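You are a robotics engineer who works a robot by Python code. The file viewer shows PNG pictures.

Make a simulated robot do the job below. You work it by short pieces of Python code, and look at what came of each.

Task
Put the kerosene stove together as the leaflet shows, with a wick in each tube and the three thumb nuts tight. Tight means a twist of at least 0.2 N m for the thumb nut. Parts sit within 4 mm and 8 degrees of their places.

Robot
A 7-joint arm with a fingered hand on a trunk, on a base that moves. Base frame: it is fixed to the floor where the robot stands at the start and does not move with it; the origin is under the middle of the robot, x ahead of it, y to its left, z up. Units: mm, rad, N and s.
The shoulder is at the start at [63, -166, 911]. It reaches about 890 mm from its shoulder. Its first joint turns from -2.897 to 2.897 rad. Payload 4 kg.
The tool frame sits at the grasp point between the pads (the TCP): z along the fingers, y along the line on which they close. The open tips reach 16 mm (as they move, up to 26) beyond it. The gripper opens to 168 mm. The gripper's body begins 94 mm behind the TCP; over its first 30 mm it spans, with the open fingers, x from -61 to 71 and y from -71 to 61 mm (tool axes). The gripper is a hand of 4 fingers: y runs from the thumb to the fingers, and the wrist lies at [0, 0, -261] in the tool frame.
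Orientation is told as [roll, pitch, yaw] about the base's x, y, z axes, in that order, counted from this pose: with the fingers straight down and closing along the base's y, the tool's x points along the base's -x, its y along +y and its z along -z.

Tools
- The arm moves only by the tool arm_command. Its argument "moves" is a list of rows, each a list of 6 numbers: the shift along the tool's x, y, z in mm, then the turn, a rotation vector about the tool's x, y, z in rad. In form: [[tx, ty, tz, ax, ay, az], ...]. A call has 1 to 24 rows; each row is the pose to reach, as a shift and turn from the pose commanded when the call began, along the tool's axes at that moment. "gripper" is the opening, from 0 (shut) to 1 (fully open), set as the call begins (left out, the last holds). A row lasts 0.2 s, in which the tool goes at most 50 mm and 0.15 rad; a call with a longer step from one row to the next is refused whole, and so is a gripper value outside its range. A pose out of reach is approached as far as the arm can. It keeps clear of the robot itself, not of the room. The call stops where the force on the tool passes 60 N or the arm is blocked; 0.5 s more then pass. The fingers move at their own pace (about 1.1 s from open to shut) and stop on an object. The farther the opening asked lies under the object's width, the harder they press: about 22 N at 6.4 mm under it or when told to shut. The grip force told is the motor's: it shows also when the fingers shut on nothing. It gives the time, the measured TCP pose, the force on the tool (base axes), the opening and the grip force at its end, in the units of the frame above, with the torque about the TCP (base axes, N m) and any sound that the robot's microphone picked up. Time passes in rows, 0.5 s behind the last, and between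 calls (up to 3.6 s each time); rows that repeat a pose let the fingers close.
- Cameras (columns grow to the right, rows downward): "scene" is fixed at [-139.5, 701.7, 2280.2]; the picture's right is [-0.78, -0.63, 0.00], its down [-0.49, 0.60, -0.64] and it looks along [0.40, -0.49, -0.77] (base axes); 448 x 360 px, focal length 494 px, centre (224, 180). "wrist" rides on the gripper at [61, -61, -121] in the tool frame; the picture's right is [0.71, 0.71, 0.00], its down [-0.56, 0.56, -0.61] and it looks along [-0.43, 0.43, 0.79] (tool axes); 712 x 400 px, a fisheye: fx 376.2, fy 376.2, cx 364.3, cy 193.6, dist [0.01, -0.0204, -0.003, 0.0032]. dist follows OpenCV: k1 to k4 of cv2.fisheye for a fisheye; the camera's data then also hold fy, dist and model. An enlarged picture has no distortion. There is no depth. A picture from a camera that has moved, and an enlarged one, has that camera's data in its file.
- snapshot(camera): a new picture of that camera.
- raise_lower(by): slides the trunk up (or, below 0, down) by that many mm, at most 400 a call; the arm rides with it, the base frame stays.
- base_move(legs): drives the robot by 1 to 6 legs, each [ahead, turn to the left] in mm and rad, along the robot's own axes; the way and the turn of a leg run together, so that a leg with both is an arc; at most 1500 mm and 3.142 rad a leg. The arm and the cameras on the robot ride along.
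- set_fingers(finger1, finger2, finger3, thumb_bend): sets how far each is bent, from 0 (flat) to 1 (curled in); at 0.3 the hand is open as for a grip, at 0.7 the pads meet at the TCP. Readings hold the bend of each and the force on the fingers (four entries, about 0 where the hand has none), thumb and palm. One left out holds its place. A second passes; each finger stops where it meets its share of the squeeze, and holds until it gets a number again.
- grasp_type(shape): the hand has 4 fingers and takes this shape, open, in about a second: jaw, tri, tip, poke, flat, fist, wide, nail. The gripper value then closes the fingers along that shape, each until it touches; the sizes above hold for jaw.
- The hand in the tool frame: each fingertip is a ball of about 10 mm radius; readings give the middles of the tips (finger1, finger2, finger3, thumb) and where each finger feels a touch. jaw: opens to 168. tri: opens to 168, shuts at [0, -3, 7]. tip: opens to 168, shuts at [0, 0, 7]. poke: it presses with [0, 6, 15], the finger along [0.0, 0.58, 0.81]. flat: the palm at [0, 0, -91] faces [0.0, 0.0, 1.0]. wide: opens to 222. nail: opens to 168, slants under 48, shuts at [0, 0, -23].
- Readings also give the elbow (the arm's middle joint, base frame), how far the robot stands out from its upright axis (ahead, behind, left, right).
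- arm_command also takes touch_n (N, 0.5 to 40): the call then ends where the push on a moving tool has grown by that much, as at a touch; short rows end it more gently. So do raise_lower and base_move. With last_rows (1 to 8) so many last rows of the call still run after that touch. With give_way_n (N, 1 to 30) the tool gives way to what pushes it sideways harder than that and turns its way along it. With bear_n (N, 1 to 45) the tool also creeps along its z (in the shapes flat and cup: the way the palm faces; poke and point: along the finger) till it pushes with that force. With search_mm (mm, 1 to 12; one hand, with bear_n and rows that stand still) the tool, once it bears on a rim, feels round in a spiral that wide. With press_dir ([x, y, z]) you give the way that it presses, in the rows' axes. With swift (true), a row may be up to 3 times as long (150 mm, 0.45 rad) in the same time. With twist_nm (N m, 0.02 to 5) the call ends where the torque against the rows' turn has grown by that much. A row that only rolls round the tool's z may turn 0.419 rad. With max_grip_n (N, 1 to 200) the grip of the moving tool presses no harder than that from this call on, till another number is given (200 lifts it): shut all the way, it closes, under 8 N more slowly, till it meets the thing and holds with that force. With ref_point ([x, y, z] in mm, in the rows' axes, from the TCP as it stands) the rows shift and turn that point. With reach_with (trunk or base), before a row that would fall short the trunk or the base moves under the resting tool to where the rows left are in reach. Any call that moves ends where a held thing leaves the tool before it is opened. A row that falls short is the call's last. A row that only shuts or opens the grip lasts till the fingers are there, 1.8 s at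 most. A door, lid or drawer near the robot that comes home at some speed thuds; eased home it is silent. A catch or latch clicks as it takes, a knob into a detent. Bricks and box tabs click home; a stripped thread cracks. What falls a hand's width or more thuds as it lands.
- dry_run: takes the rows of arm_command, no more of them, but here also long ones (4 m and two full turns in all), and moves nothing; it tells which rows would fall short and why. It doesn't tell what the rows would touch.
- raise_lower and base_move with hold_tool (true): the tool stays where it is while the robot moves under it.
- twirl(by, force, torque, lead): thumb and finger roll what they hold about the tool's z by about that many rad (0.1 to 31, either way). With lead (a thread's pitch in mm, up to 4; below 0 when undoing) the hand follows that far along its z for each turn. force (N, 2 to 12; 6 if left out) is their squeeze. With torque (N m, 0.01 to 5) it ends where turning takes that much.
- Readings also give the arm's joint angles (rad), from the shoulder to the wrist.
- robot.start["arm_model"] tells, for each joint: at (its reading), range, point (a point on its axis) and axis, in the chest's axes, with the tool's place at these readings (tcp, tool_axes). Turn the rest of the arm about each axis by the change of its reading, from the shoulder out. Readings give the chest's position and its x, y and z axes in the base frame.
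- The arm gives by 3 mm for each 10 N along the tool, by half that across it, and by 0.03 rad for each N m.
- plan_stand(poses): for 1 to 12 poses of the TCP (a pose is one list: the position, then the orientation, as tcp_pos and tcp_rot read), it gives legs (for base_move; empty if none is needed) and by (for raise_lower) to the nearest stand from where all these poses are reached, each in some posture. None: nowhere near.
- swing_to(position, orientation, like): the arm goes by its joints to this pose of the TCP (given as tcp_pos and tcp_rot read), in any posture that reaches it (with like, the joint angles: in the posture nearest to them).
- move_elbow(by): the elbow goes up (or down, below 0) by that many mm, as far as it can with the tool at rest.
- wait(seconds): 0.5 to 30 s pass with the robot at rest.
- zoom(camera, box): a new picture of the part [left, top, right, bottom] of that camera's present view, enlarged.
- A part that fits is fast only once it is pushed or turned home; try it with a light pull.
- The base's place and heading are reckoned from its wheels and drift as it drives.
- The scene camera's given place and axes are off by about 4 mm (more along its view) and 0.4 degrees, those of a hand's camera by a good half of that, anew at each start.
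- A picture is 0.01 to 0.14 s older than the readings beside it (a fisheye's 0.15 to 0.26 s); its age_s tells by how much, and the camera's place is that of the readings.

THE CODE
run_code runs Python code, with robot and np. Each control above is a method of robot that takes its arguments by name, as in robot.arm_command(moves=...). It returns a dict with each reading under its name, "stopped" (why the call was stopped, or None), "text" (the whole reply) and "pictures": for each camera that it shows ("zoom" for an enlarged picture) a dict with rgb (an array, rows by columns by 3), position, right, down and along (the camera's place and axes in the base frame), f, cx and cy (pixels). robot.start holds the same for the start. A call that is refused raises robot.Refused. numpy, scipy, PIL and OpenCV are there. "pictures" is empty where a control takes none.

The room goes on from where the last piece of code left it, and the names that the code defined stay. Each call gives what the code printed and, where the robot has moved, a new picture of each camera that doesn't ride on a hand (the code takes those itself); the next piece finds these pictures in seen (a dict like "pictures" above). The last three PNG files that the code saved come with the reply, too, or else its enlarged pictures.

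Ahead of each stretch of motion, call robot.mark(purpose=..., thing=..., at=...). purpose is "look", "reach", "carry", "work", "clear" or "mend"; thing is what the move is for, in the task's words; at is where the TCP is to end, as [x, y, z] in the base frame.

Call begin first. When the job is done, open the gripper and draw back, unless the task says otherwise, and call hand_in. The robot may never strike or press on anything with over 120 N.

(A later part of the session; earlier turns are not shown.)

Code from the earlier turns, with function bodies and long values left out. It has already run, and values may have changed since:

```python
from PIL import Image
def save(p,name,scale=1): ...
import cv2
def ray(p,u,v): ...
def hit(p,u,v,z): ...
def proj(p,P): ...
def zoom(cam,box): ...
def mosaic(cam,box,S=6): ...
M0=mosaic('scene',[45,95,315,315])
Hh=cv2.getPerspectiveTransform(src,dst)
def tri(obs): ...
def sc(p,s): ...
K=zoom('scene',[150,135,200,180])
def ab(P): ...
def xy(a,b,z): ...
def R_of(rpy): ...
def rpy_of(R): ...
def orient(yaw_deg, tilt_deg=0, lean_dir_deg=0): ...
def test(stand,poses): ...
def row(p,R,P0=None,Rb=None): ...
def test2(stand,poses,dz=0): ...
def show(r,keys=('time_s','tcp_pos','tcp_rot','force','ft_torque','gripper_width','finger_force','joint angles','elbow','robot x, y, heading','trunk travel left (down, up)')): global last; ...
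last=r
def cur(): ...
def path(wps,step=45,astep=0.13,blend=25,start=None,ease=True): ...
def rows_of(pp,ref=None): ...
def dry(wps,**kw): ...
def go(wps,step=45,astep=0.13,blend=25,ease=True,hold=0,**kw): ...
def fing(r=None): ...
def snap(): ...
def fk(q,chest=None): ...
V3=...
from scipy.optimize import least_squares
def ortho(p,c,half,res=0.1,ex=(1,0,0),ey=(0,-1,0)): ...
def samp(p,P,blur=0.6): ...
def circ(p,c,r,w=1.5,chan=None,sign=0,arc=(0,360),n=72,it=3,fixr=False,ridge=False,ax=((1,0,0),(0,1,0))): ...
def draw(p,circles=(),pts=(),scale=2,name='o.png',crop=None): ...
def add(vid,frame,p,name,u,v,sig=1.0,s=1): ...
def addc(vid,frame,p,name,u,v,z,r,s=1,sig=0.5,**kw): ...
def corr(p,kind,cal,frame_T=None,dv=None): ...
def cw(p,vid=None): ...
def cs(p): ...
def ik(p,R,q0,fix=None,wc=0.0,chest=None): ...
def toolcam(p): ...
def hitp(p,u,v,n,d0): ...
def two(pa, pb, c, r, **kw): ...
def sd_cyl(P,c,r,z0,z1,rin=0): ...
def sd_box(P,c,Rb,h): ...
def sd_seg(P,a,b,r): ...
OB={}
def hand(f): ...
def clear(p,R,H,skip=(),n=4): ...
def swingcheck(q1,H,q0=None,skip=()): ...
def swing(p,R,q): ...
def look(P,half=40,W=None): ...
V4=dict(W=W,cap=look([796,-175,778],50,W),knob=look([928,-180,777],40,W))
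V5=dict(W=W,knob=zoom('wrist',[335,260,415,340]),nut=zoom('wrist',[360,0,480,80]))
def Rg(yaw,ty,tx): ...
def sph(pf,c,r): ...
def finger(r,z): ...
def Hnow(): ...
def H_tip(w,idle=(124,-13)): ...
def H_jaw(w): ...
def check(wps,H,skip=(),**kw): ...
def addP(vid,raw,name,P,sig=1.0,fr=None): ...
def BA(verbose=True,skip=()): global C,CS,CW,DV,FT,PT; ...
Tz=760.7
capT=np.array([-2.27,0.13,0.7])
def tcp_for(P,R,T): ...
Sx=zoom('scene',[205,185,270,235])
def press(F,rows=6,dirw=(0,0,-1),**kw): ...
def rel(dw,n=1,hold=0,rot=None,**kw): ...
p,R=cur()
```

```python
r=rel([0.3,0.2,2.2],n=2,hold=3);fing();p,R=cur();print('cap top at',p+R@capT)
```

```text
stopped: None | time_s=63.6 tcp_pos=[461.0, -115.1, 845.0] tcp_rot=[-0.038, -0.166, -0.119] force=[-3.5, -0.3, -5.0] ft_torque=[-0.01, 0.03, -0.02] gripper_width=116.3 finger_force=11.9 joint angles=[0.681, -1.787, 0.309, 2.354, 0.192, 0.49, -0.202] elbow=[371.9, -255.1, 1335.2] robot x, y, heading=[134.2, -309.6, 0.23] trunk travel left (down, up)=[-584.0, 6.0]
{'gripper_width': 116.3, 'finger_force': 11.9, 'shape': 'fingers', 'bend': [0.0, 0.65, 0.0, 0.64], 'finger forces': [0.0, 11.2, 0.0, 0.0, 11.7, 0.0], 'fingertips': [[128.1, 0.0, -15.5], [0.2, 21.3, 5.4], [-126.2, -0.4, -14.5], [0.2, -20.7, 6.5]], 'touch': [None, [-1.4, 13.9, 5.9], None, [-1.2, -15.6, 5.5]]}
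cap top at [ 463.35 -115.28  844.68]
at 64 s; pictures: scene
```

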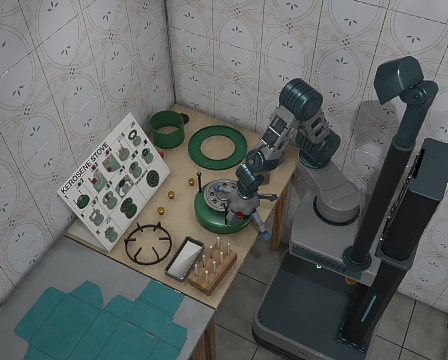

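```python
robot.mark(purpose='clear',thing='filler cap',at=[445,-118,930])
r=rel([0.5,0,-1.8],n=1)
r=robot.set_fingers(finger2=0.61,thumb_bend=0.628);show(r);fing()
p,R=cur()
wps=[(p+[-3,0,20],R),(p+[-14,-1,62],R)]
check(wps,Hnow(),blend=10)
r=go(wps,step=15,blend=10);fing()
W=snap();save(W,'w.png',1.5)
V8=dict(W=W,spin=look(PT['sp']+[8,2,0],50,W),cap=look([464,-116,843],60,W),tubes=look(PT['t4'],70,W))
k4=cw(V4['knob'],'W4');k5=cw(V5['knob']);k3=cw(V3['knob'],'W3')
for pk,pts in((k4,[(283,243),(395,190),(540,288)]),(k5,[(198,276),(335,222),(505,322)])):print([hit(pk,u,v,Tz+0.3) for u,v in pts])
```

```text
stopped: None | time_s=64.2 tcp_pos=[461.1, -115.1, 844.5] tcp_rot=[-0.038, -0.166, -0.119] force=[-4.2, 0.0, -0.4] ft_torque=[0.02, -0.01, -0.02] gripper_width=116.3 finger_force=12.3 joint angles=[0.681, -1.787, 0.312, 2.354, 0.192, 0.487, -0.202] elbow=[371.9, -255.1, 1335.2] robot x, y, heading=[134.2, -309.6, 0.23] trunk travel left (down, up)=[-584.0, 6.0]
stopped: None | time_s=65.5 tcp_pos=[463.8, -114.3, 843.6] tcp_rot=[-0.038, -0.167, -0.119] force=[0.7, 0.2, 0.2] ft_torque=[-0.04, 0.04, -0.04] gripper_width=120.0 finger_force=0.0 joint angles=[0.681, -1.785, 0.312, 2.354, 0.194, 0.487, -0.204] elbow=[371.9, -255.1, 1335.2] robot x, y, heading=[134.2, -309.6, 0.23] trunk travel left (down, up)=[-584.0, 6.0]
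{'gripper_width': 120.0, 'finger_force': 0.0, 'shape': 'fingers', 'bend': [0.0, 0.61, 0.0, 0.62], 'finger forces': [0.1, 0.1, 0.1, 0.1, 0.0, 0.0], 'fingertips': [[130.4, 0.3, -18.9], [0.3, 29.1, 7.2], [-126.2, -0.4, -14.5], [-0.2, -26.4, 7.5]]}
[('spindle', (-1.2, [463.0, -114.0, 849.0])), ('postC', (8.1, [459.0, -114.0, 870.0]))]
stopped: None | time_s=67.1 tcp_pos=[448.4, -116.7, 906.2] tcp_rot=[-0.035, -0.168, -0.119] force=[-0.2, 0.1, -0.7] ft_torque=[0.05, 0.01, 0.0] gripper_width=120.2 finger_force=0.1 joint angles=[0.668, -1.834, 0.089, 2.354, 0.225, 0.716, -0.202] elbow=[352.0, -307.7, 1356.5] robot x, y, heading=[134.2, -309.6, 0.23] trunk travel left (down, up)=[-584.0, 6.0]
{'gripper_width': 120.2, 'finger_force': 0.1, 'shape': 'fingers', 'bend': [0.0, 0.61, 0.0, 0.62], 'finger forces': [0.0, 0.1, 0.0, 0.0, 0.0, 0.1], 'fingertips': [[130.4, 0.3, -18.9], [-0.4, 28.4, 7.1], [-126.2, -0.4, -14.5], [-0.2, -26.4, 7.5]]}
[array([ 926.83, -189.45,  761.  ]), array([ 916.15, -175.71,  761.  ]), array([ 932.11, -159.36,  761.  ])]
[array([ 925.47, -187.19,  761.  ]), array([ 913.82, -173.45,  761.  ]), array([ 929.52, -157.67,  761.  ])]
at 67 s; pictures: scene, w.png
```

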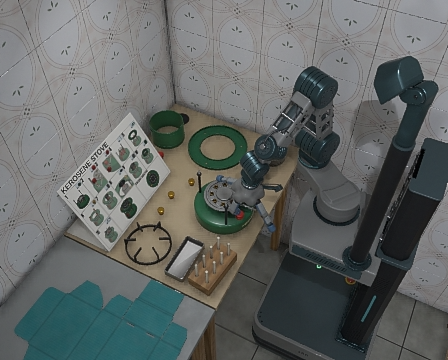

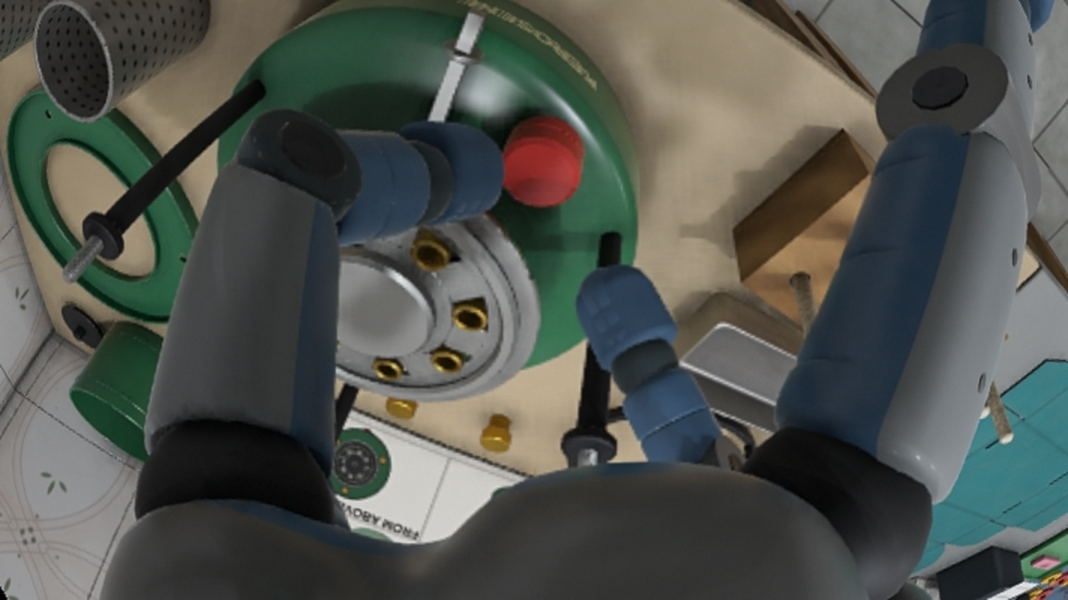

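```python
def knobpts(x,n=60):
    cx,cy,az,Rk,Hk,L=x;a=np.radians(az);ax=np.array([np.cos(a),np.sin(a),0]);sd=np.array([-np.sin(a),np.cos(a),0])
    t=np.linspace(0,2*np.pi,n,endpoint=False);sec=Rk*np.cos(t)[:,None]*sd+np.clip(Rk*np.sin(t),-Hk,Hk)[:,None]*np.array([0,0,1.])
    c=np.array([cx,cy,Tz+Hk]);return c+sec-ax*L/2,c+sec+ax*L/2
def redmask(p):
    im=p['rgb'].astype(float);return (im[...,0]>1.9*im[...,1])&(im[...,0]>1.9*im[...,2])&(im[...,0]>45)
from scipy.spatial import ConvexHull
def contour(p):
    m=redmask(p).astype(np.uint8);m=cv2.morphologyEx(m,cv2.MORPH_CLOSE,np.ones((7,7),np.uint8));cs_,_=cv2.findContours(m,cv2.RETR_EXTERNAL,cv2.CHAIN_APPROX_NONE);return max(cs_,key=len)[:,0,:]+0.5
def hulldist(pts2,q):
    h=ConvexHull(pts2);return (q@h.equations[:,:2].T+h.equations[:,2]).max(1)
c4=contour(k4)[::4];c5=contour(k5)[::4];c5=c5[c5[:,1]<410]
f=lambda x:np.r_[hulldist(proj(k4,np.vstack(knobpts(x[:6],120))),c4),hulldist(proj(k5,np.vstack(knobpts(x[:6]+np.r_[x[6:],0,0,0,0],120))),c5),x[6:]*2]
s=least_squares(f,[928,-174,-48,17,15,20,0,0],loss='soft_l1',f_scale=2);print(s.x,np.median(np.abs(s.fun)))
def drawpts(p,P,scale=1,col=(0,255,255)):
    im=cv2.resize(p['rgb'],None,fx=scale,fy=scale,interpolation=cv2.INTER_CUBIC).copy()
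    for u in proj(p,P)*scale-0.5: cv2.circle(im,(int(round(u[0])),int(round(u[1]))),1,col,-1)
    return im
Pk=np.vstack(knobpts(s.x[:6],120))
Image.fromarray(np.hstack([drawpts(k4,Pk),drawpts(k5,Pk)])).save('a.png')
Image.fromarray(drawpts(cs(K),Pk,3)[300:700,150:550]).resize((800,800)).save('b.png')
Lf=cv2.warpPerspective(M0['rgb'],Hh,(1540,1100),flags=cv2.INTER_CUBIC)
Image.fromarray(Lf[110:420,620:1190]).resize((1425,775),Image.LANCZOS).save('c.png')
```

```text
[ 926.57 -174.29  -50.92   14.45   13.36   18.8    -1.62    2.18] 1.700783847618169
at 67 s; pictures: a.png, b.png, c.png
```

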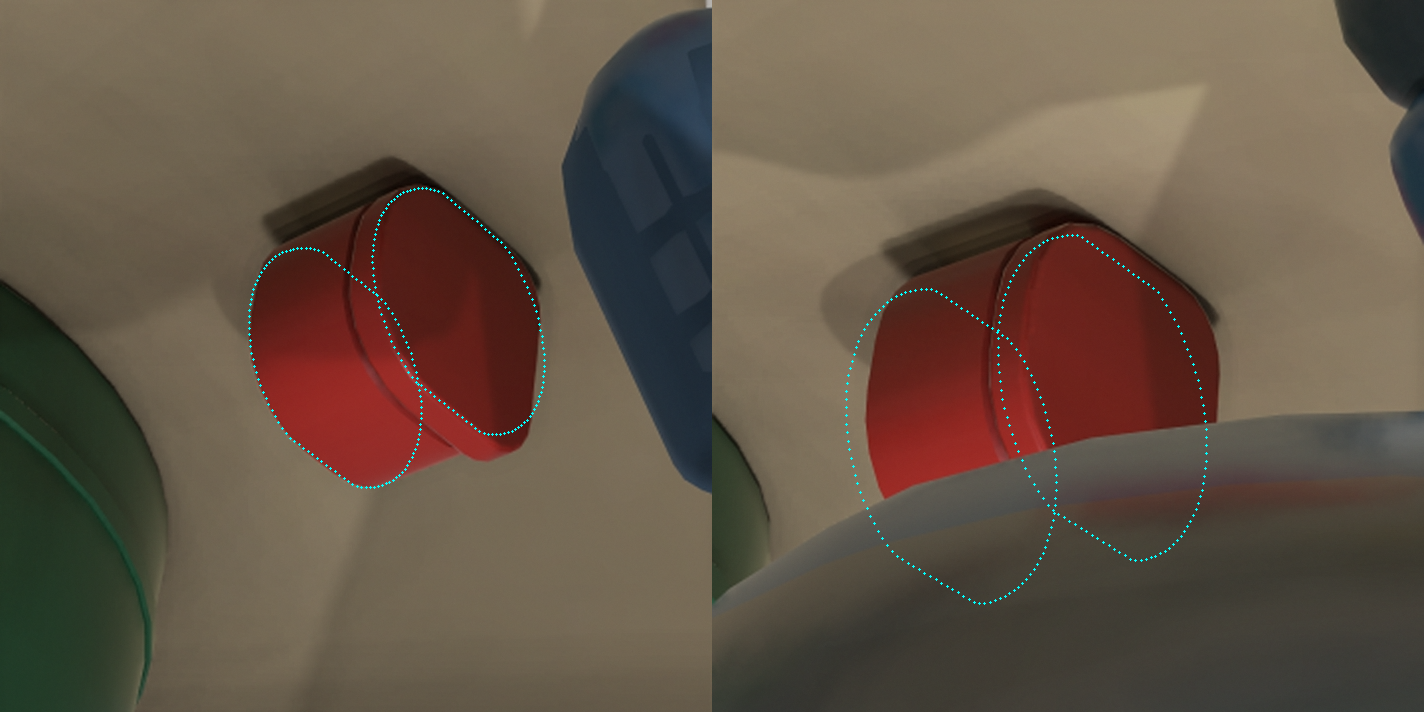

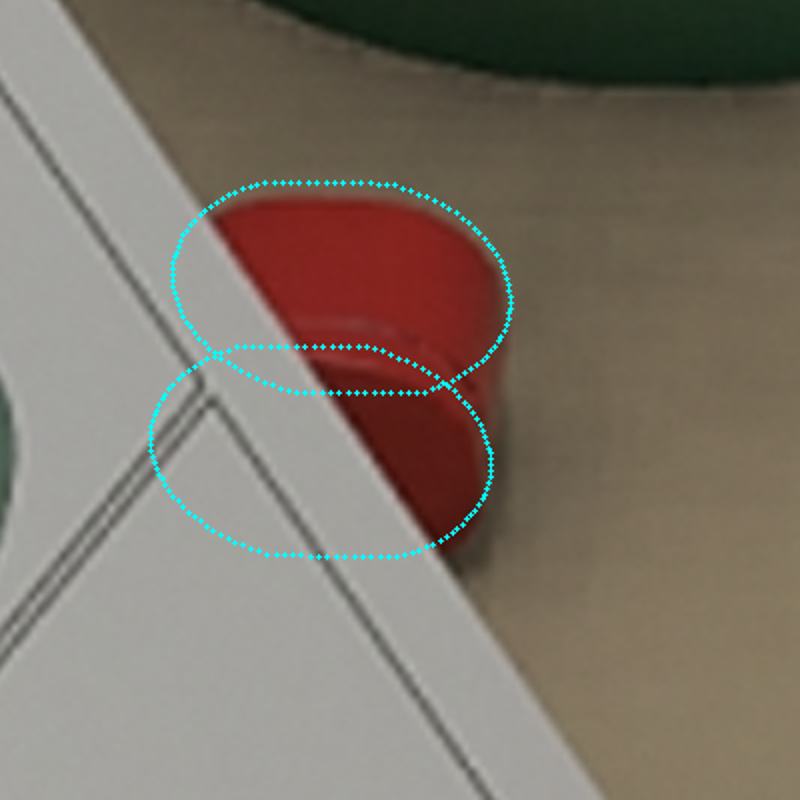

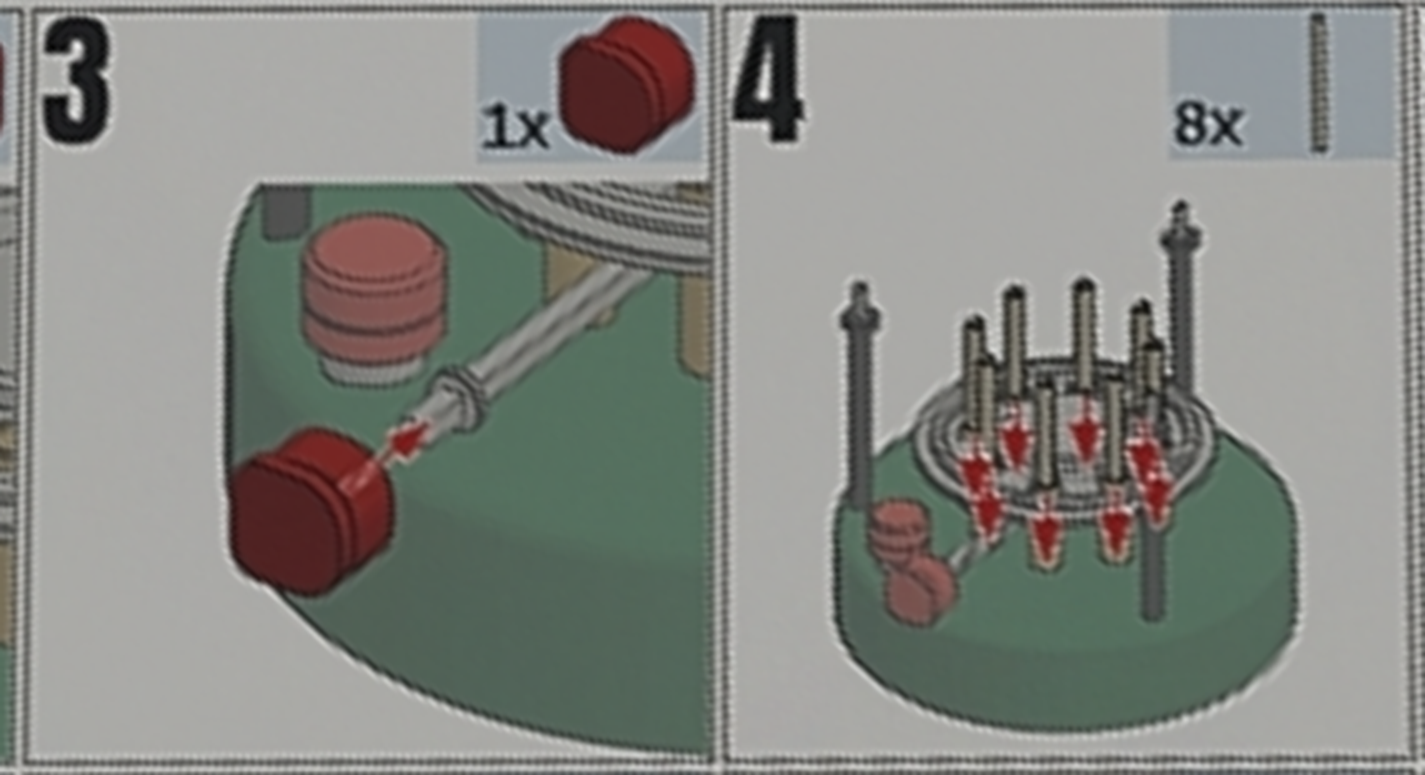

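```python
def hand(f):
    S=[]
    for (r,z),d in zip(f,[(1,0),(0,1),(-1,0),(0,-1)]):
        for rr,zz,rad in finger(r,z): S.append((rr*d[0],rr*d[1],zz,rad))
    for a in np.arange(12)*np.pi/6:
        for zz,rr in((-110,44),(-128,38)):S.append((rr*np.cos(a),rr*np.sin(a),zz,17))
    S.append((0,0,-112,20))
    for zz in range(-150,-290,-25):S.append((0,0,zz,42))
    S.append((61,-61,-124,17));S.append((45,-45,-135,12))
    return np.array(S,float)
KN=np.array([926,-173.6,Tz+13.4])
OB['knob']=lambda P:sd_cyl(P,KN,17,Tz,Tz+27)
OB['cap']=lambda P:sd_cyl(P,PT['neck'],15,820,844)
def hookpose(P,az,lean,fi,tipT):
    yaw=az-{1:90,2:0,0:180,3:270}[fi]
    R=orient(yaw,lean,az);return np.asarray(P)-R@tipT,R
out=[]
for name,fi,f,tipT in [('f2 open,idle out',1,[(126,-15),(94,7),(126,-15),(30,7)],np.array([0,97,5.])),('f2 open all',1,[(124,-13),(94,7),(124,-13),(94,7)],np.array([0,97,5.])),('f3',2,[(126,-15),(28,7),(126,-15),(28,7)],np.array([-127,0,-18.]))]:
    H=hand(f)
    for end in([800,-186],[812,-195]):
      best=[]
      for az in range(-10,60,5):
        for lean in(5,8,12,16):
            d=min(clear(*hookpose([*(np.array([932,-173])*(1-s)+s*np.array(end)+[6*s,0]),Tz+27+12],az,lean,fi,tipT),H,skip=('knob',),n=1)[0] for s in np.linspace(0,1,6))
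            best.append((d,az,lean))
      print(name,end,sorted(best,reverse=True)[:5])
```

```text
f2 open,idle out [800, -186] [((25.9, 'postA'), 15, 12), ((23.1, 'postA'), 10, 12), ((22.8, 'postA'), 15, 8), ((21.4, 'leaf'), 15, 16), ((20.0, 'tank'), 15, 5)]
f2 open,idle out [812, -195] [((28.3, 'table'), 15, 8), ((27.3, 'tank'), 15, 5), ((26.9, 'leaf'), 15, 12), ((26.5, 'leaf'), 10, 8), ((25.7, 'leaf'), 10, 5)]
f2 open all [800, -186] [((21.4, 'leaf'), 15, 16), ((18.7, 'leaf'), 10, 16), ((15.0, 'drum'), 20, 16), ((14.7, 'tank'), 15, 12), ((12.7, 'postA'), 20, 12)]
f2 open all [812, -195] [((23.7, 'tank'), 15, 12), ((21.4, 'leaf'), 15, 16), ((19.0, 'postA'), 20, 8), ((18.7, 'leaf'), 10, 16), ((18.6, 'drum'), 20, 12)]
f3 [800, -186] [((19.7, 'inner'), 35, 16), ((19.6, 'drum'), 40, 16), ((18.1, 'inner'), 30, 16), ((16.5, 'tank'), 25, 16), ((14.7, 'plate'), 40, 12)]
f3 [812, -195] [((23.7, 'plate'), 35, 16), ((23.7, 'plate'), 20, 16), ((22.0, 'inner'), 25, 16), ((21.2, 'inner'), 30, 16), ((19.6, 'drum'), 40, 16)]
at 67 s; pictures: none, as the robot has not moved
```

```python
Hh_=hand([(126,-15),(94,7),(126,-15),(28,7)]);tipT=np.array([0,97,5.])
pk0,Rk=hookpose([931.5,-172.8,Tz+27+12],15,8,1,tipT);print(pk0,rpy_of(Rk))
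pre=pk0+[-8,-2,75]
p,R=cur();up=np.array([470,-150,1050.]);Ru=Rg(-20,6,0)
wps=[(p+[-10,-3,85],R),(up,Ru)]
check(wps,Hnow(),blend=25)
qu,e=ik(up,Ru,last['joint angles'],fix={0:0.68},wc=0.3);print(qu,e)
for j1 in(0.3,0.15,0.05):
    q1,e=ik(pre,Rk,[0.1,0,1.2,0.7,0,1.4,0.3],fix={0:j1},wc=0.3);q2,e2=ik(pk0,Rk,q1,fix={0:j1},wc=0.3);print(q1,round(e,2),q2,round(e2,2))
q1,e=ik(pre,Rk,[0.1,0,1.2,0.7,0,1.4,0.3],fix={0:0.15},wc=0.3)
swingcheck(q1,Hh_,qu)
```

```text
[ 839.39 -197.48  818.15] [-0.14  0.   -1.31]
[('postC', (16.2, [448.0, -117.0, 912.0]))]
[ 0.68 -1.69 -0.26  2.15  0.33  1.24 -0.29] 0.0002095610086711441
[ 0.3  -0.3   0.99  0.92  0.02  1.37 -0.06] 0.0 [ 0.3  -0.3   1.17  0.85  0.02  1.26 -0.05] 0.0
[ 0.15 -0.1   0.96  0.97  0.05  1.34 -0.13] 0.0 [ 0.15 -0.1   1.14  0.9   0.03  1.23 -0.11] 0.0
[ 0.05  0.03  0.96  0.98  0.07  1.34 -0.17] 0.0 [ 0.05  0.03  1.14  0.91  0.05  1.23 -0.15] 0.0
0.0 [ 470. -150. 1050.] [-0.   -0.1  -0.35] [(93.5, 'postC'), (118.1, 'postB'), (160.3, 'postA')]
0.1 [ 504. -128. 1050.] [-0.01 -0.09 -0.44] [(108.3, 'postC'), (118.1, 'postB'), (145.7, 'postA')]
0.2 [ 541. -110. 1047.] [-0.03 -0.08 -0.54] [(114.1, 'postC'), (123.0, 'postB'), (129.6, 'postA')]
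0.3 [ 582.  -97. 1039.] [-0.04 -0.07 -0.64] [(103.0, 'postC'), (114.3, 'postA'), (132.9, 'postB')]
0.4 [ 624.  -91. 1028.] [-0.05 -0.06 -0.73] [(81.3, 'postA'), (108.6, 'postC'), (145.3, 'burner')]
0.5 [ 667.  -92. 1013.] [-0.07 -0.05 -0.83] [(54.7, 'postA'), (129.6, 'postC'), (133.2, 'burner')]
0.6 [ 708. -100.  995.] [-0.08 -0.04 -0.92] [(44.1, 'postA'), (123.9, 'leaf'), (128.1, 'burner')]
0.7 [ 747. -115.  973.] [-0.1  -0.03 -1.02] [(60.4, 'postA'), (79.7, 'leaf'), (131.6, 'burner')]
0.8 [ 781. -138.  949.] [-0.11 -0.02 -1.12] [(39.8, 'leaf'), (87.6, 'postA'), (128.8, 'drum')]
0.9 [ 810. -166.  922.] [-0.13 -0.01 -1.21] [(5.4, 'leaf'), (93.9, 'drum'), (110.9, 'knob')]
1.0 [ 831. -199.  893.] [-0.14 -0.   -1.31] [(33.0, 'leaf'), (44.2, 'drum'), (76.3, 'knob')]
at 67 s; pictures: none, as the robot has not moved
```

```python
pre=np.array([800,-222,925.])
q1,e=ik(pre,Rk,q1,fix={0:0.15},wc=0.3);print(q1)
def swingmin(q1,H,q0=None,skip=()):
    q0=np.array(last['joint angles']) if q0 is None else q0
    return sorted(clear(*fk(q0+s*(q1-q0))[:2],H,skip,1)[0] for s in np.linspace(0,1,21))[0]
print(swingmin(q1,Hnow(),qu))
robot.mark(purpose='reach',thing='knob',at=[float(x) for x in pk0.round()])
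r=go(wps,step=45,blend=25)
m=swingmin(q1,Hnow());print(m)
if m[0]>20:
    r=swing(pre,Rk,q1)
    r=robot.set_fingers(finger2=0.3);show(r);fing()
    W=snap();save(W,'w.png',2)
    V9=dict(W=W,knob=look(KN,40,W));save(V9['knob'],'a.png')
```

```text
[ 0.15 -0.07  0.75  1.24  0.06  1.29 -0.17]
(52.3, 'postA')
stopped: None | time_s=68.5 tcp_pos=[471.3, -148.6, 1051.1] tcp_rot=[0.003, -0.105, -0.35] force=[0.3, 0.0, 0.2] ft_torque=[0.01, 0.02, 0.01] gripper_width=120.2 finger_force=0.1 joint angles=[0.719, -1.728, -0.237, 2.121, 0.33, 1.241, -0.297] elbow=[328.3, -396.9, 1363.3] robot x, y, heading=[134.2, -309.6, 0.23] trunk travel left (down, up)=[-584.0, 6.0]
(52.3, 'postA')
stopped: None | time_s=71.8 tcp_pos=[800.2, -222.9, 925.0] tcp_rot=[-0.14, -0.001, -1.311] force=[-0.1, 0.6, -0.3] ft_torque=[0.01, -0.04, 0.01] gripper_width=120.2 finger_force=0.1 joint angles=[0.157, -0.082, 0.754, 1.236, 0.058, 1.29, -0.162] elbow=[560.9, -247.9, 1267.0] robot x, y, heading=[134.2, -309.6, 0.23] trunk travel left (down, up)=[-584.0, 6.0]
stopped: None | time_s=73.0 tcp_pos=[800.0, -222.7, 925.2] tcp_rot=[-0.14, -0.001, -1.311] force=[0.3, -0.3, 0.3] ft_torque=[0.0, 0.03, 0.01] gripper_width=120.2 finger_force=0.0 joint angles=[0.157, -0.084, 0.752, 1.237, 0.061, 1.29, -0.164] elbow=[560.3, -250.1, 1267.4] robot x, y, heading=[134.2, -309.6, 0.23] trunk travel left (down, up)=[-584.0, 6.0]
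{'gripper_width': 120.2, 'finger_force': 0.0, 'shape': 'fingers', 'bend': [0.0, 0.48, 0.0, 0.62], 'finger forces': [0.0, 0.0, 0.0, 0.0, 0.0, 0.1], 'fingertips': [[130.4, 0.3, -18.9], [-0.2, 53.4, 9.8], [-126.2, -0.4, -14.5], [-0.2, -26.4, 7.5]]}
at 73 s; pictures: scene, w.png, a.png
```

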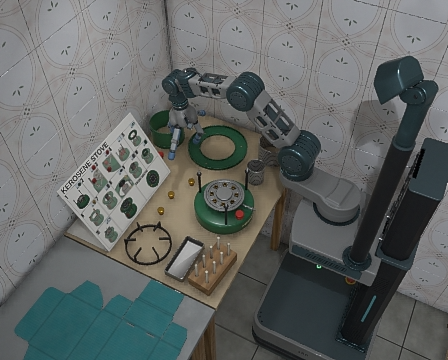

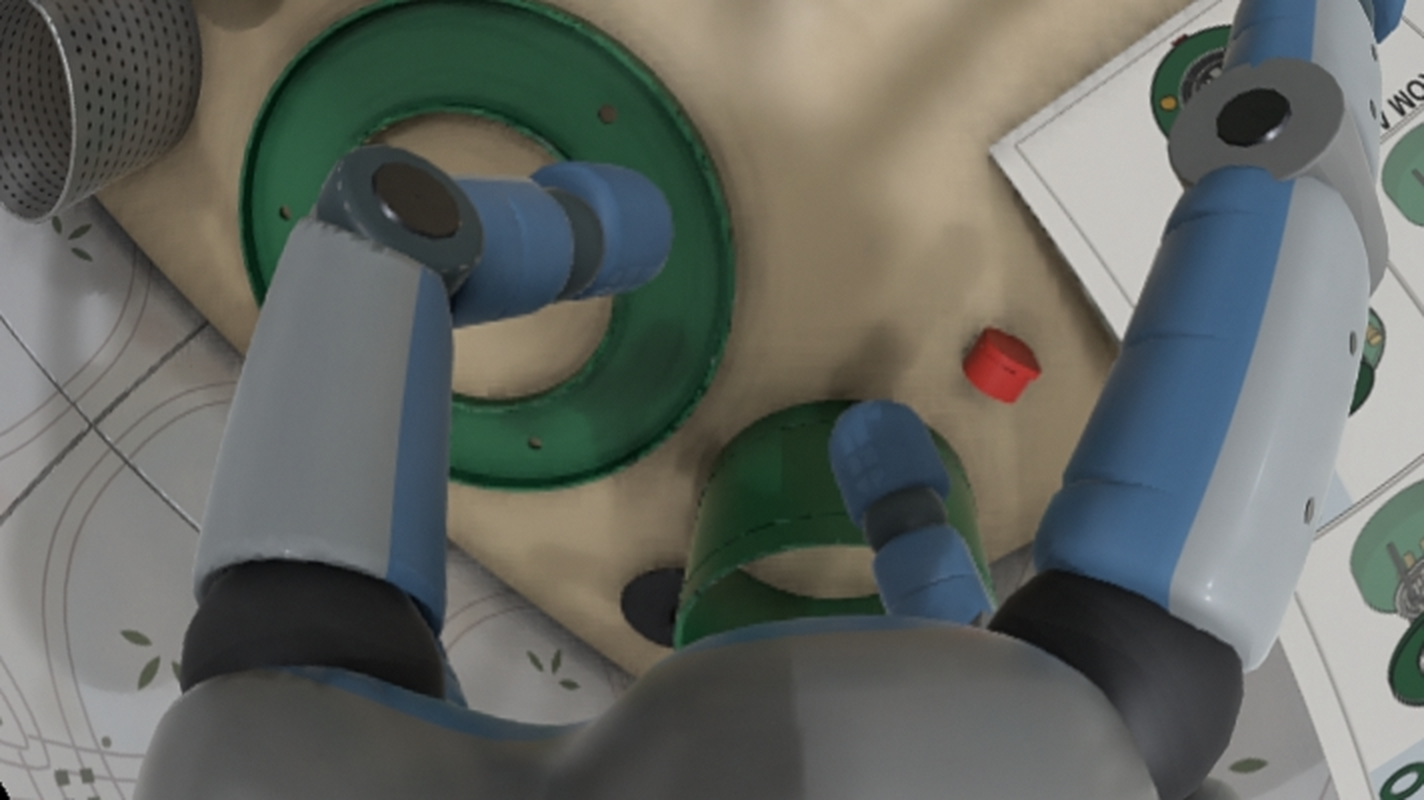

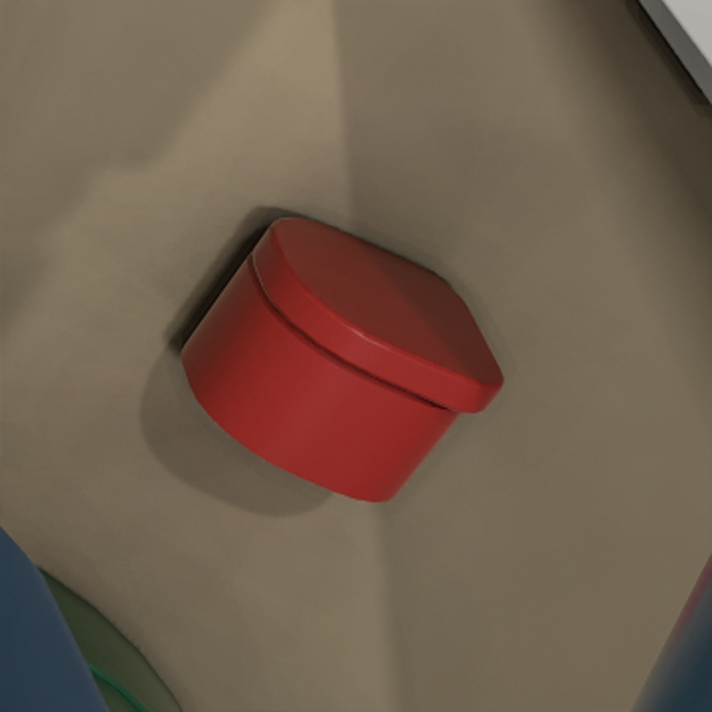

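```python
V9.update(plate=zoom('wrist',[110,0,380,255]),h1=zoom('wrist',[235,190,300,255]),h2=zoom('wrist',[110,75,175,140]),h3=zoom('wrist',[270,25,335,90]),outer=zoom('wrist',[0,0,120,120]),lf=zoom('wrist',[465,45,530,110]))
Image.fromarray(np.hstack([V9[k]['rgb'][100:600,100:600] for k in('h1','h2','h3')])).save('b.png')
add('W9',2,V9['W'],'h3',607,114,0.5,2);add('W9',2,V9['W'],'h2',284,213,0.5,2);add('W9',2,V9['W'],'h1',534,443,0.5,2);add('W9',2,V9['W'],'lf',990,152,0.7,2)
BA(False);print({k:PT[k] for k in('h1','h2','h3','lf','blkb')})
k4=cw(V4['knob'],'W4');k9=cw(V9['knob'],'W9');k3=cw(V3['knob'],'W3');k5=cw(V5['knob'])
def kframe(x):
    a=np.radians(x[2]);return np.array([np.cos(a),np.sin(a),0]),np.array([-np.sin(a),np.cos(a),0])
def kbody(x,n=72):
    cx,cy,az,Wk,Hk,L,ne,z0=x[:8];ax,sd=kframe(x);t=np.linspace(0,2*np.pi,n,endpoint=False)
    rr=(np.abs(np.cos(t)/Wk)**ne+np.abs(np.sin(t)/Hk)**ne)**(-1/ne)
    sec=(rr*np.cos(t))[:,None]*sd+(rr*np.sin(t))[:,None]*np.array([0,0,1.]);c=np.array([cx,cy,z0+Hk]);return c+sec-ax*L/2,c+sec+ax*L/2
c4=contour(k4)[::3];c9=contour(k9)[::3];c5=contour(k5)[::3];c3=contour(k3)[::3]
c4=c4[~((c4[:,0]>450)&(c4[:,1]>300))];c9=c9[~((c9[:,0]>450))];c5=c5[(c5[:,1]<400)|((c5[:,0]<200)&(c5[:,1]<480))];c3=c3[c3[:,0]<395]
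f=lambda x:np.r_[hulldist(proj(k4,np.vstack(kbody(x))),c4),hulldist(proj(k9,np.vstack(kbody(x))),c9),hulldist(proj(k3,np.vstack(kbody(x))),c3)*0.5,hulldist(proj(k5,np.vstack(kbody(x+np.r_[x[8:],[0]*8]))),c5),x[8:]*2,(x[7]-Tz)*20]
s=least_squares(f,[926,-174,-51,14.5,13.4,19,2.5,Tz,0,0],loss='soft_l1',f_scale=2);print(s.x,np.median(np.abs(s.fun)));kx=s.x
Pk=np.vstack(kbody(kx,100))
ax,sd=kframe(kx);fc=np.array([kx[0],kx[1],kx[7]+kx[4]])-ax*kx[5]/2
o4=ortho(k4,fc,22,0.1,ex=-sd,ey=(0,0,-1));o9=ortho(k9,fc,22,0.1,ex=-sd,ey=(0,0,-1));o5=ortho(k5,fc+np.r_[kx[8:],0],22,0.1,ex=-sd,ey=(0,0,-1))
Image.fromarray(np.hstack([drawpts(k4,Pk),drawpts(k9,Pk)])).save('a.png');Image.fromarray(np.hstack([o4,o9,o5])).save('c.png')
```

```text
CW [-6.51 -2.48 -1.95] [ 3.44 -0.58  3.28] sd [1.36 1.64 1.42] [0.53 0.67 0.94] C [ 554.04 -136.85  862.25]
  outlier W7 n1 [-2.16  2.69]
cost 51.6 112
{'h1': array([ 875.6 , -395.71,  763.92]), 'h2': array([ 707.96, -435.57,  762.72]), 'h3': array([ 758.63, -269.96,  762.8 ]), 'lf': array([ 841.  , -144.14,  760.75]), 'blkb': array([382.65,  -1.9 , 760.59])}
[ 926.93 -173.93  -50.36   13.79   13.39   19.22    2.38  760.72   -1.5     1.77] 1.4592050411593505
at 73 s; pictures: b.png, a.png, c.png
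```

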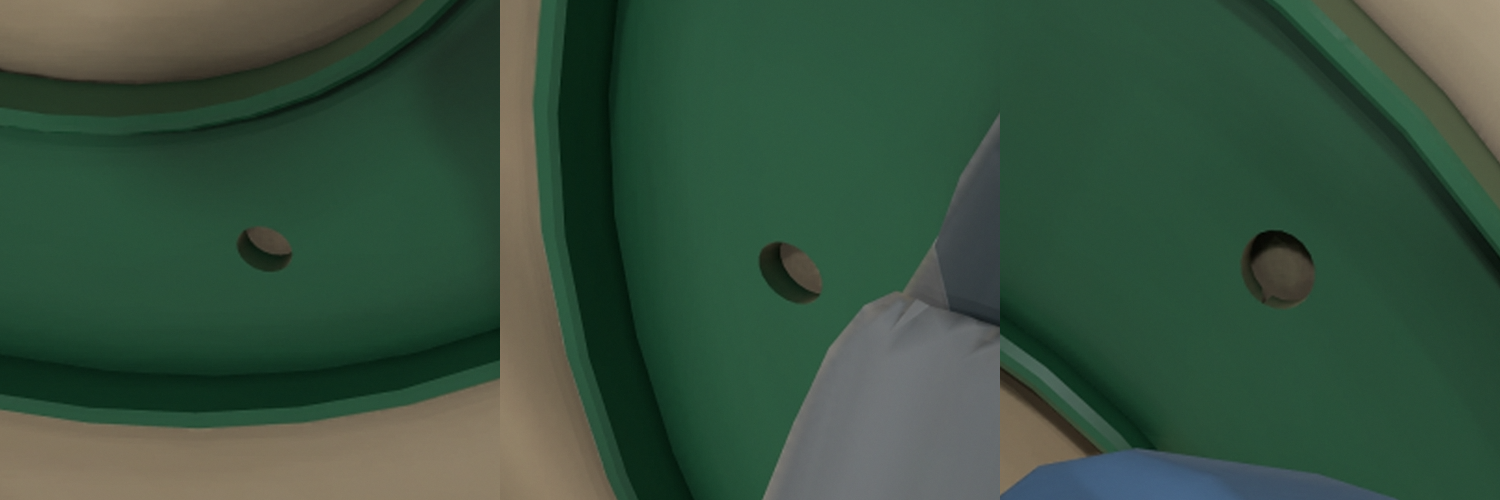

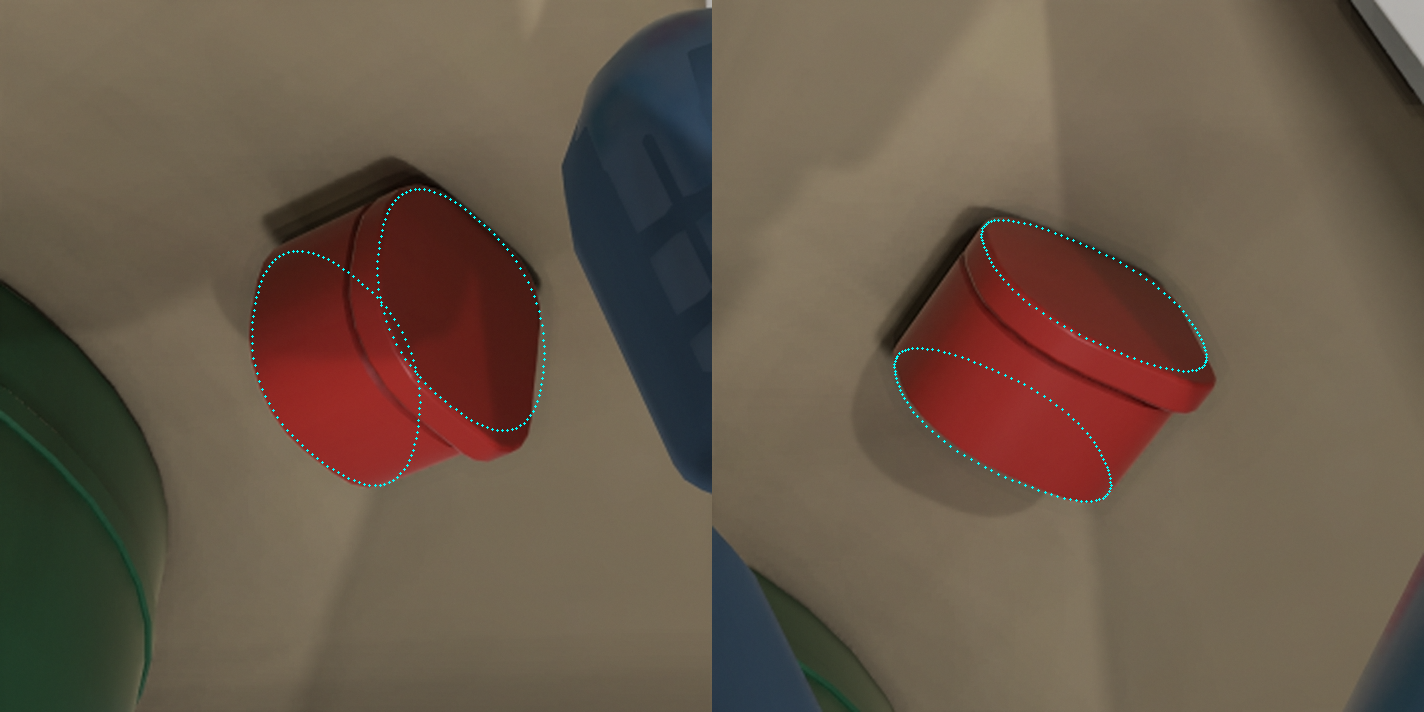

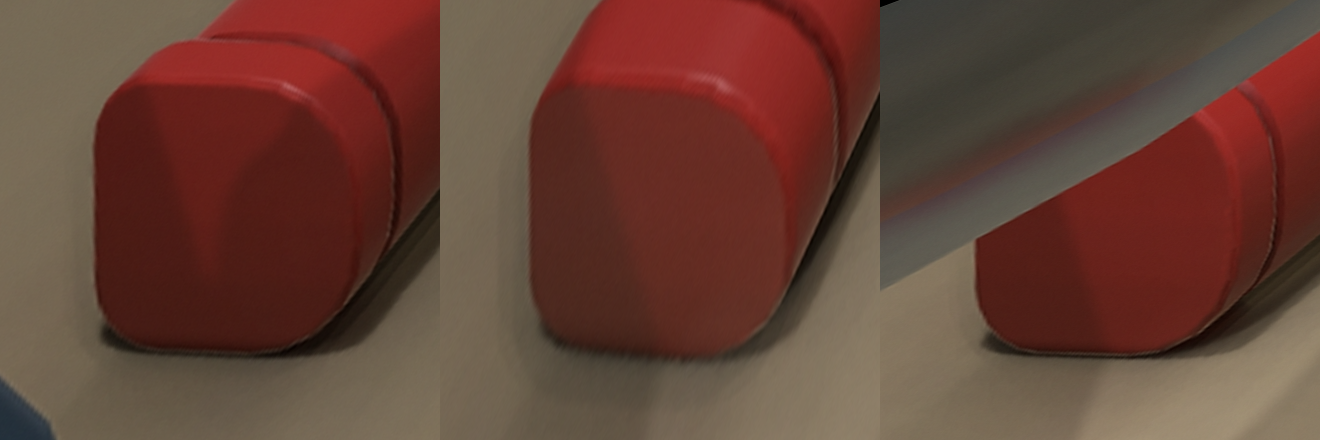

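```python
KN=np.array([926.9,-173.9,Tz+13.4])
pk0,Rk=hookpose([931.2,-173.5,Tz+27+12],15,8,1,tipT)
wps=[(pk0+[-5,-4,55],Rk),(pk0+[0,0,16],Rk)]
check(wps,Hh_,blend=15);dry(wps)
r=go(wps,step=18,blend=15);fing()
p,R=cur();t=np.array(last['fingertips'][1])+[0,3,-2.5];print('tip',p+R@t)
W=snap();z=look(KN+[0,0,15],60,W);pf=cw(z)
im=drawpts(pf,np.vstack(kbody(kx,60)),1.3);Image.fromarray(im).save('a.png')
```

```text
[('knob', (17.3, [839.0, -198.0, 834.0])), ('drum', (35.7, [832.0, -203.0, 873.0])), ('leaf', (44.2, [815.0, -213.0, 902.0]))]
4 rows every row is in reach

stopped: None | time_s=75.0 tcp_pos=[838.8, -198.7, 832.8] tcp_rot=[-0.14, -0.001, -1.311] force=[-1.3, 0.0, -0.2] ft_torque=[0.01, -0.05, 0.0] gripper_width=120.2 finger_force=0.0 joint angles=[0.115, -0.061, 1.105, 0.923, 0.045, 1.251, -0.129] elbow=[604.1, -229.6, 1183.9] robot x, y, heading=[134.2, -309.6, 0.23] trunk travel left (down, up)=[-584.0, 6.0]
{'gripper_width': 120.2, 'finger_force': 0.0, 'shape': 'fingers', 'bend': [0.0, 0.35, 0.0, 0.62], 'finger forces': [0.1, 0.0, 0.0, 0.1, 0.1, 0.0], 'fingertips': [[130.4, 0.3, -18.9], [0.2, 82.5, 8.6], [-126.2, -0.4, -14.5], [-0.2, -26.4, 7.5]]}
tip [ 919.75 -176.99  814.83]
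at 75 s; pictures: scene, a.png
```

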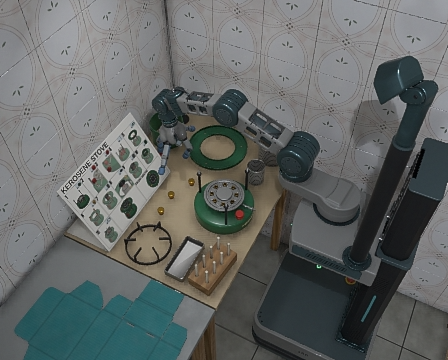

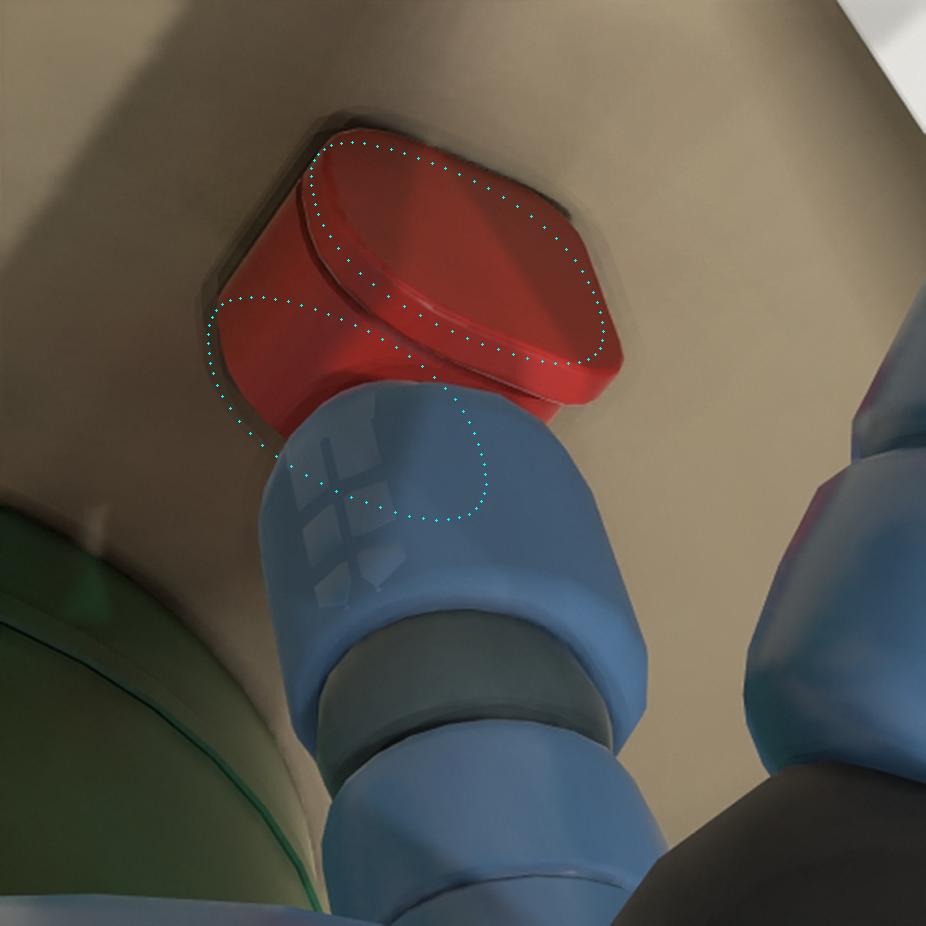

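```python
r=robot.wait(seconds=1.5);fing(r);last=r
f2=np.array(last['fingertips'][1]);p,R=cur()
tipT=f2+[0,2.6,-3.4]
tg=np.array([930.3,-172.8,Tz+27+12])-Rk@tipT;print(tg,p)
```

```text
{'gripper_width': 120.2, 'finger_force': 0.1, 'shape': 'fingers', 'bend': [0.0, 0.3, 0.0, 0.62], 'finger forces': [0.0, 0.0, 0.0, 0.1, 0.0, 0.0], 'fingertips': [[130.4, 0.3, -18.9], [-0.7, 92.9, 7.6], [-126.2, -0.4, -14.5], [-0.2, -26.4, 7.5]]}
[ 839.34 -196.45  817.15] [ 838.7 -198.8  832.9]
at 76 s; pictures: scene
```

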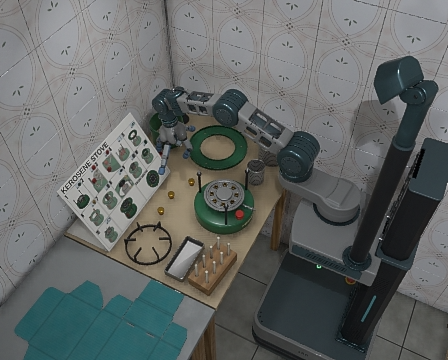

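```python
r=go([(tg+[0,0,7],Rk),(tg+[0,0,-5],Rk)],step=3.5,blend=0,ease=False,touch_n=2);fing()
p,R=cur()
if 'touch' in r and r['touch'][1]: print('touch at',p+R@np.array(r['touch'][1]))
W=snap();z=look(KN+[0,0,10],60,W);save(z,'a.png')
```

```text
stopped: stopped in row 7: the force on the tool changed by as much as was asked; the commanded pose now lies on the row's line, as far along as the tool got | time_s=78.7 tcp_pos=[841.8, -194.5, 815.8] tcp_rot=[-0.132, -0.002, -1.311] force=[-0.2, 0.6, 2.0] ft_torque=[0.06, -0.23, 0.01] gripper_width=120.2 finger_force=1.7 joint angles=[0.112, -0.059, 1.145, 0.911, 0.038, 1.218, -0.119] elbow=[607.6, -232.8, 1174.8] robot x, y, heading=[134.2, -309.6, 0.23] trunk travel left (down, up)=[-584.0, 6.0]
stopped in row 7: the force on the tool changed by as much as was asked; the commanded pose now lies on the row's line, as far along as the tool got
{'gripper_width': 120.2, 'finger_force': 1.7, 'shape': 'fingers', 'bend': [0.0, 0.3, 0.0, 0.62], 'finger forces': [0.1, 2.5, 0.0, 0.0, 0.0, 0.0], 'fingertips': [[130.4, 0.3, -18.9], [-0.2, 92.8, 8.1], [-126.2, -0.4, -14.5], [-0.2, -26.4, 7.5]], 'touch': [None, [-0.3, 94.0, 14.9], None, None]}
touch at [ 930.05 -171.41  788.66]
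at 79 s; pictures: scene, a.png
```

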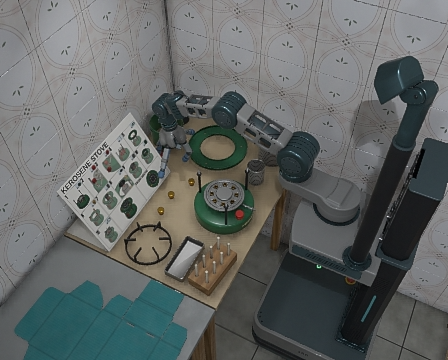

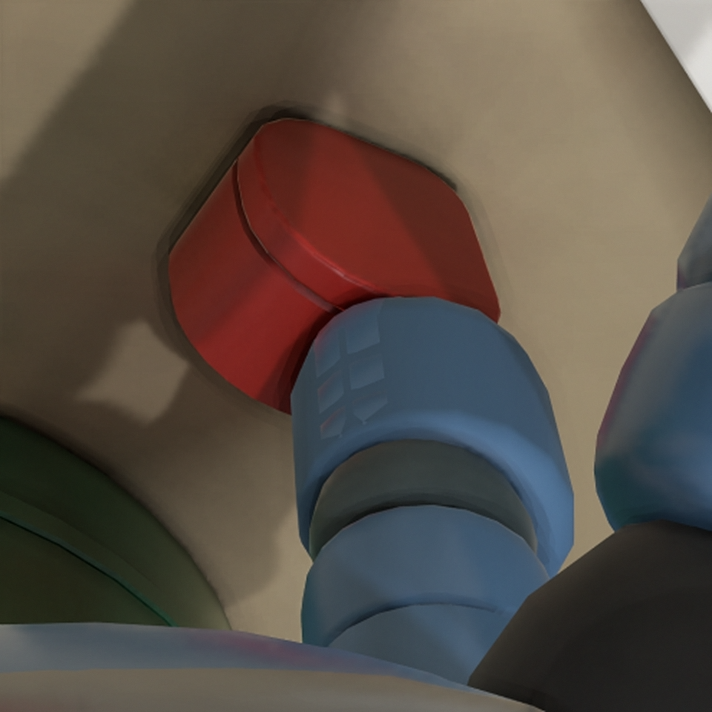

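```python
robot.mark(purpose='carry',thing='knob (slide it out from between leaflet and drum)',at=[719,-209,816])
p,R=cur();pd=[float(x) for x in R.T@np.array([0,0,-1.])]
r=rel([-25,-3,0],n=5,bear_n=2.5,press_dir=pd);fing()
W=snap();z=look(KN+[-25,-3,10],60,W);save(z,'a.png')
```

```text
stopped: None | time_s=80.4 tcp_pos=[814.3, -198.1, 814.4] tcp_rot=[-0.133, 0.0, -1.302] force=[1.2, -1.2, 2.3] ft_torque=[0.1, -0.19, -0.04] gripper_width=120.2 finger_force=0.7 joint angles=[0.122, -0.073, 1.021, 1.154, 0.024, 1.098, -0.11] elbow=[597.1, -231.5, 1205.3] robot x, y, heading=[134.2, -309.6, 0.23] trunk travel left (down, up)=[-584.0, 6.0]
{'gripper_width': 120.2, 'finger_force': 0.7, 'shape': 'fingers', 'bend': [0.0, 0.3, 0.0, 0.62], 'finger forces': [0.1, 2.3, 0.0, 0.0, 0.0, 0.1], 'fingertips': [[130.4, 0.3, -18.9], [0.0, 93.6, 6.0], [-126.2, -0.4, -14.5], [-0.2, -26.4, 7.5]], 'touch': [None, [-0.2, 94.2, 13.9], None, None]}
at 80 s; pictures: scene, a.png
```

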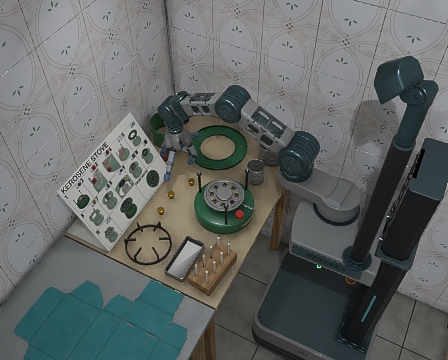

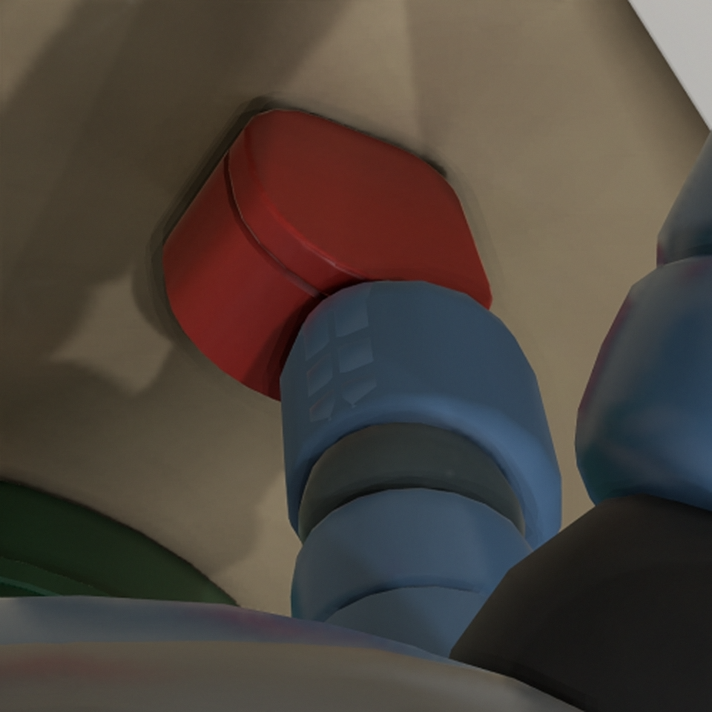

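```python
p,R=cur();check([(p+[-99,-9,0],R)],Hnow(),skip=('knob',))
r=rel([-99,-9,0],n=12,bear_n=2.5,press_dir=pd);fing()
W=snap();z=look([799,-185,780],60,W);save(z,'a.png')
```

```text
[('leaf', (22.3, [764.0, -203.0, 814.0])), ('table', (26.1, [808.0, -199.0, 814.0]))]
stopped: None | time_s=83.4 tcp_pos=[716.0, -207.7, 813.4] tcp_rot=[-0.139, 0.001, -1.3] force=[0.2, 0.3, 0.0] ft_torque=[0.03, -0.03, 0.04] gripper_width=120.2 finger_force=0.0 joint angles=[0.134, -0.112, 0.705, 1.778, 0.01, 0.798, -0.073] elbow=[551.5, -237.8, 1277.7] robot x, y, heading=[134.2, -309.6, 0.23] trunk travel left (down, up)=[-584.0, 6.0]
{'gripper_width': 120.2, 'finger_force': 0.0, 'shape': 'fingers', 'bend': [0.0, 0.3, 0.0, 0.62], 'finger forces': [0.0, 0.1, 0.0, 0.0, 0.1, 0.0], 'fingertips': [[130.4, 0.3, -18.9], [0.3, 93.3, 6.4], [-126.2, -0.4, -14.5], [-0.2, -26.4, 7.5]]}
at 83 s; pictures: scene, a.png
```

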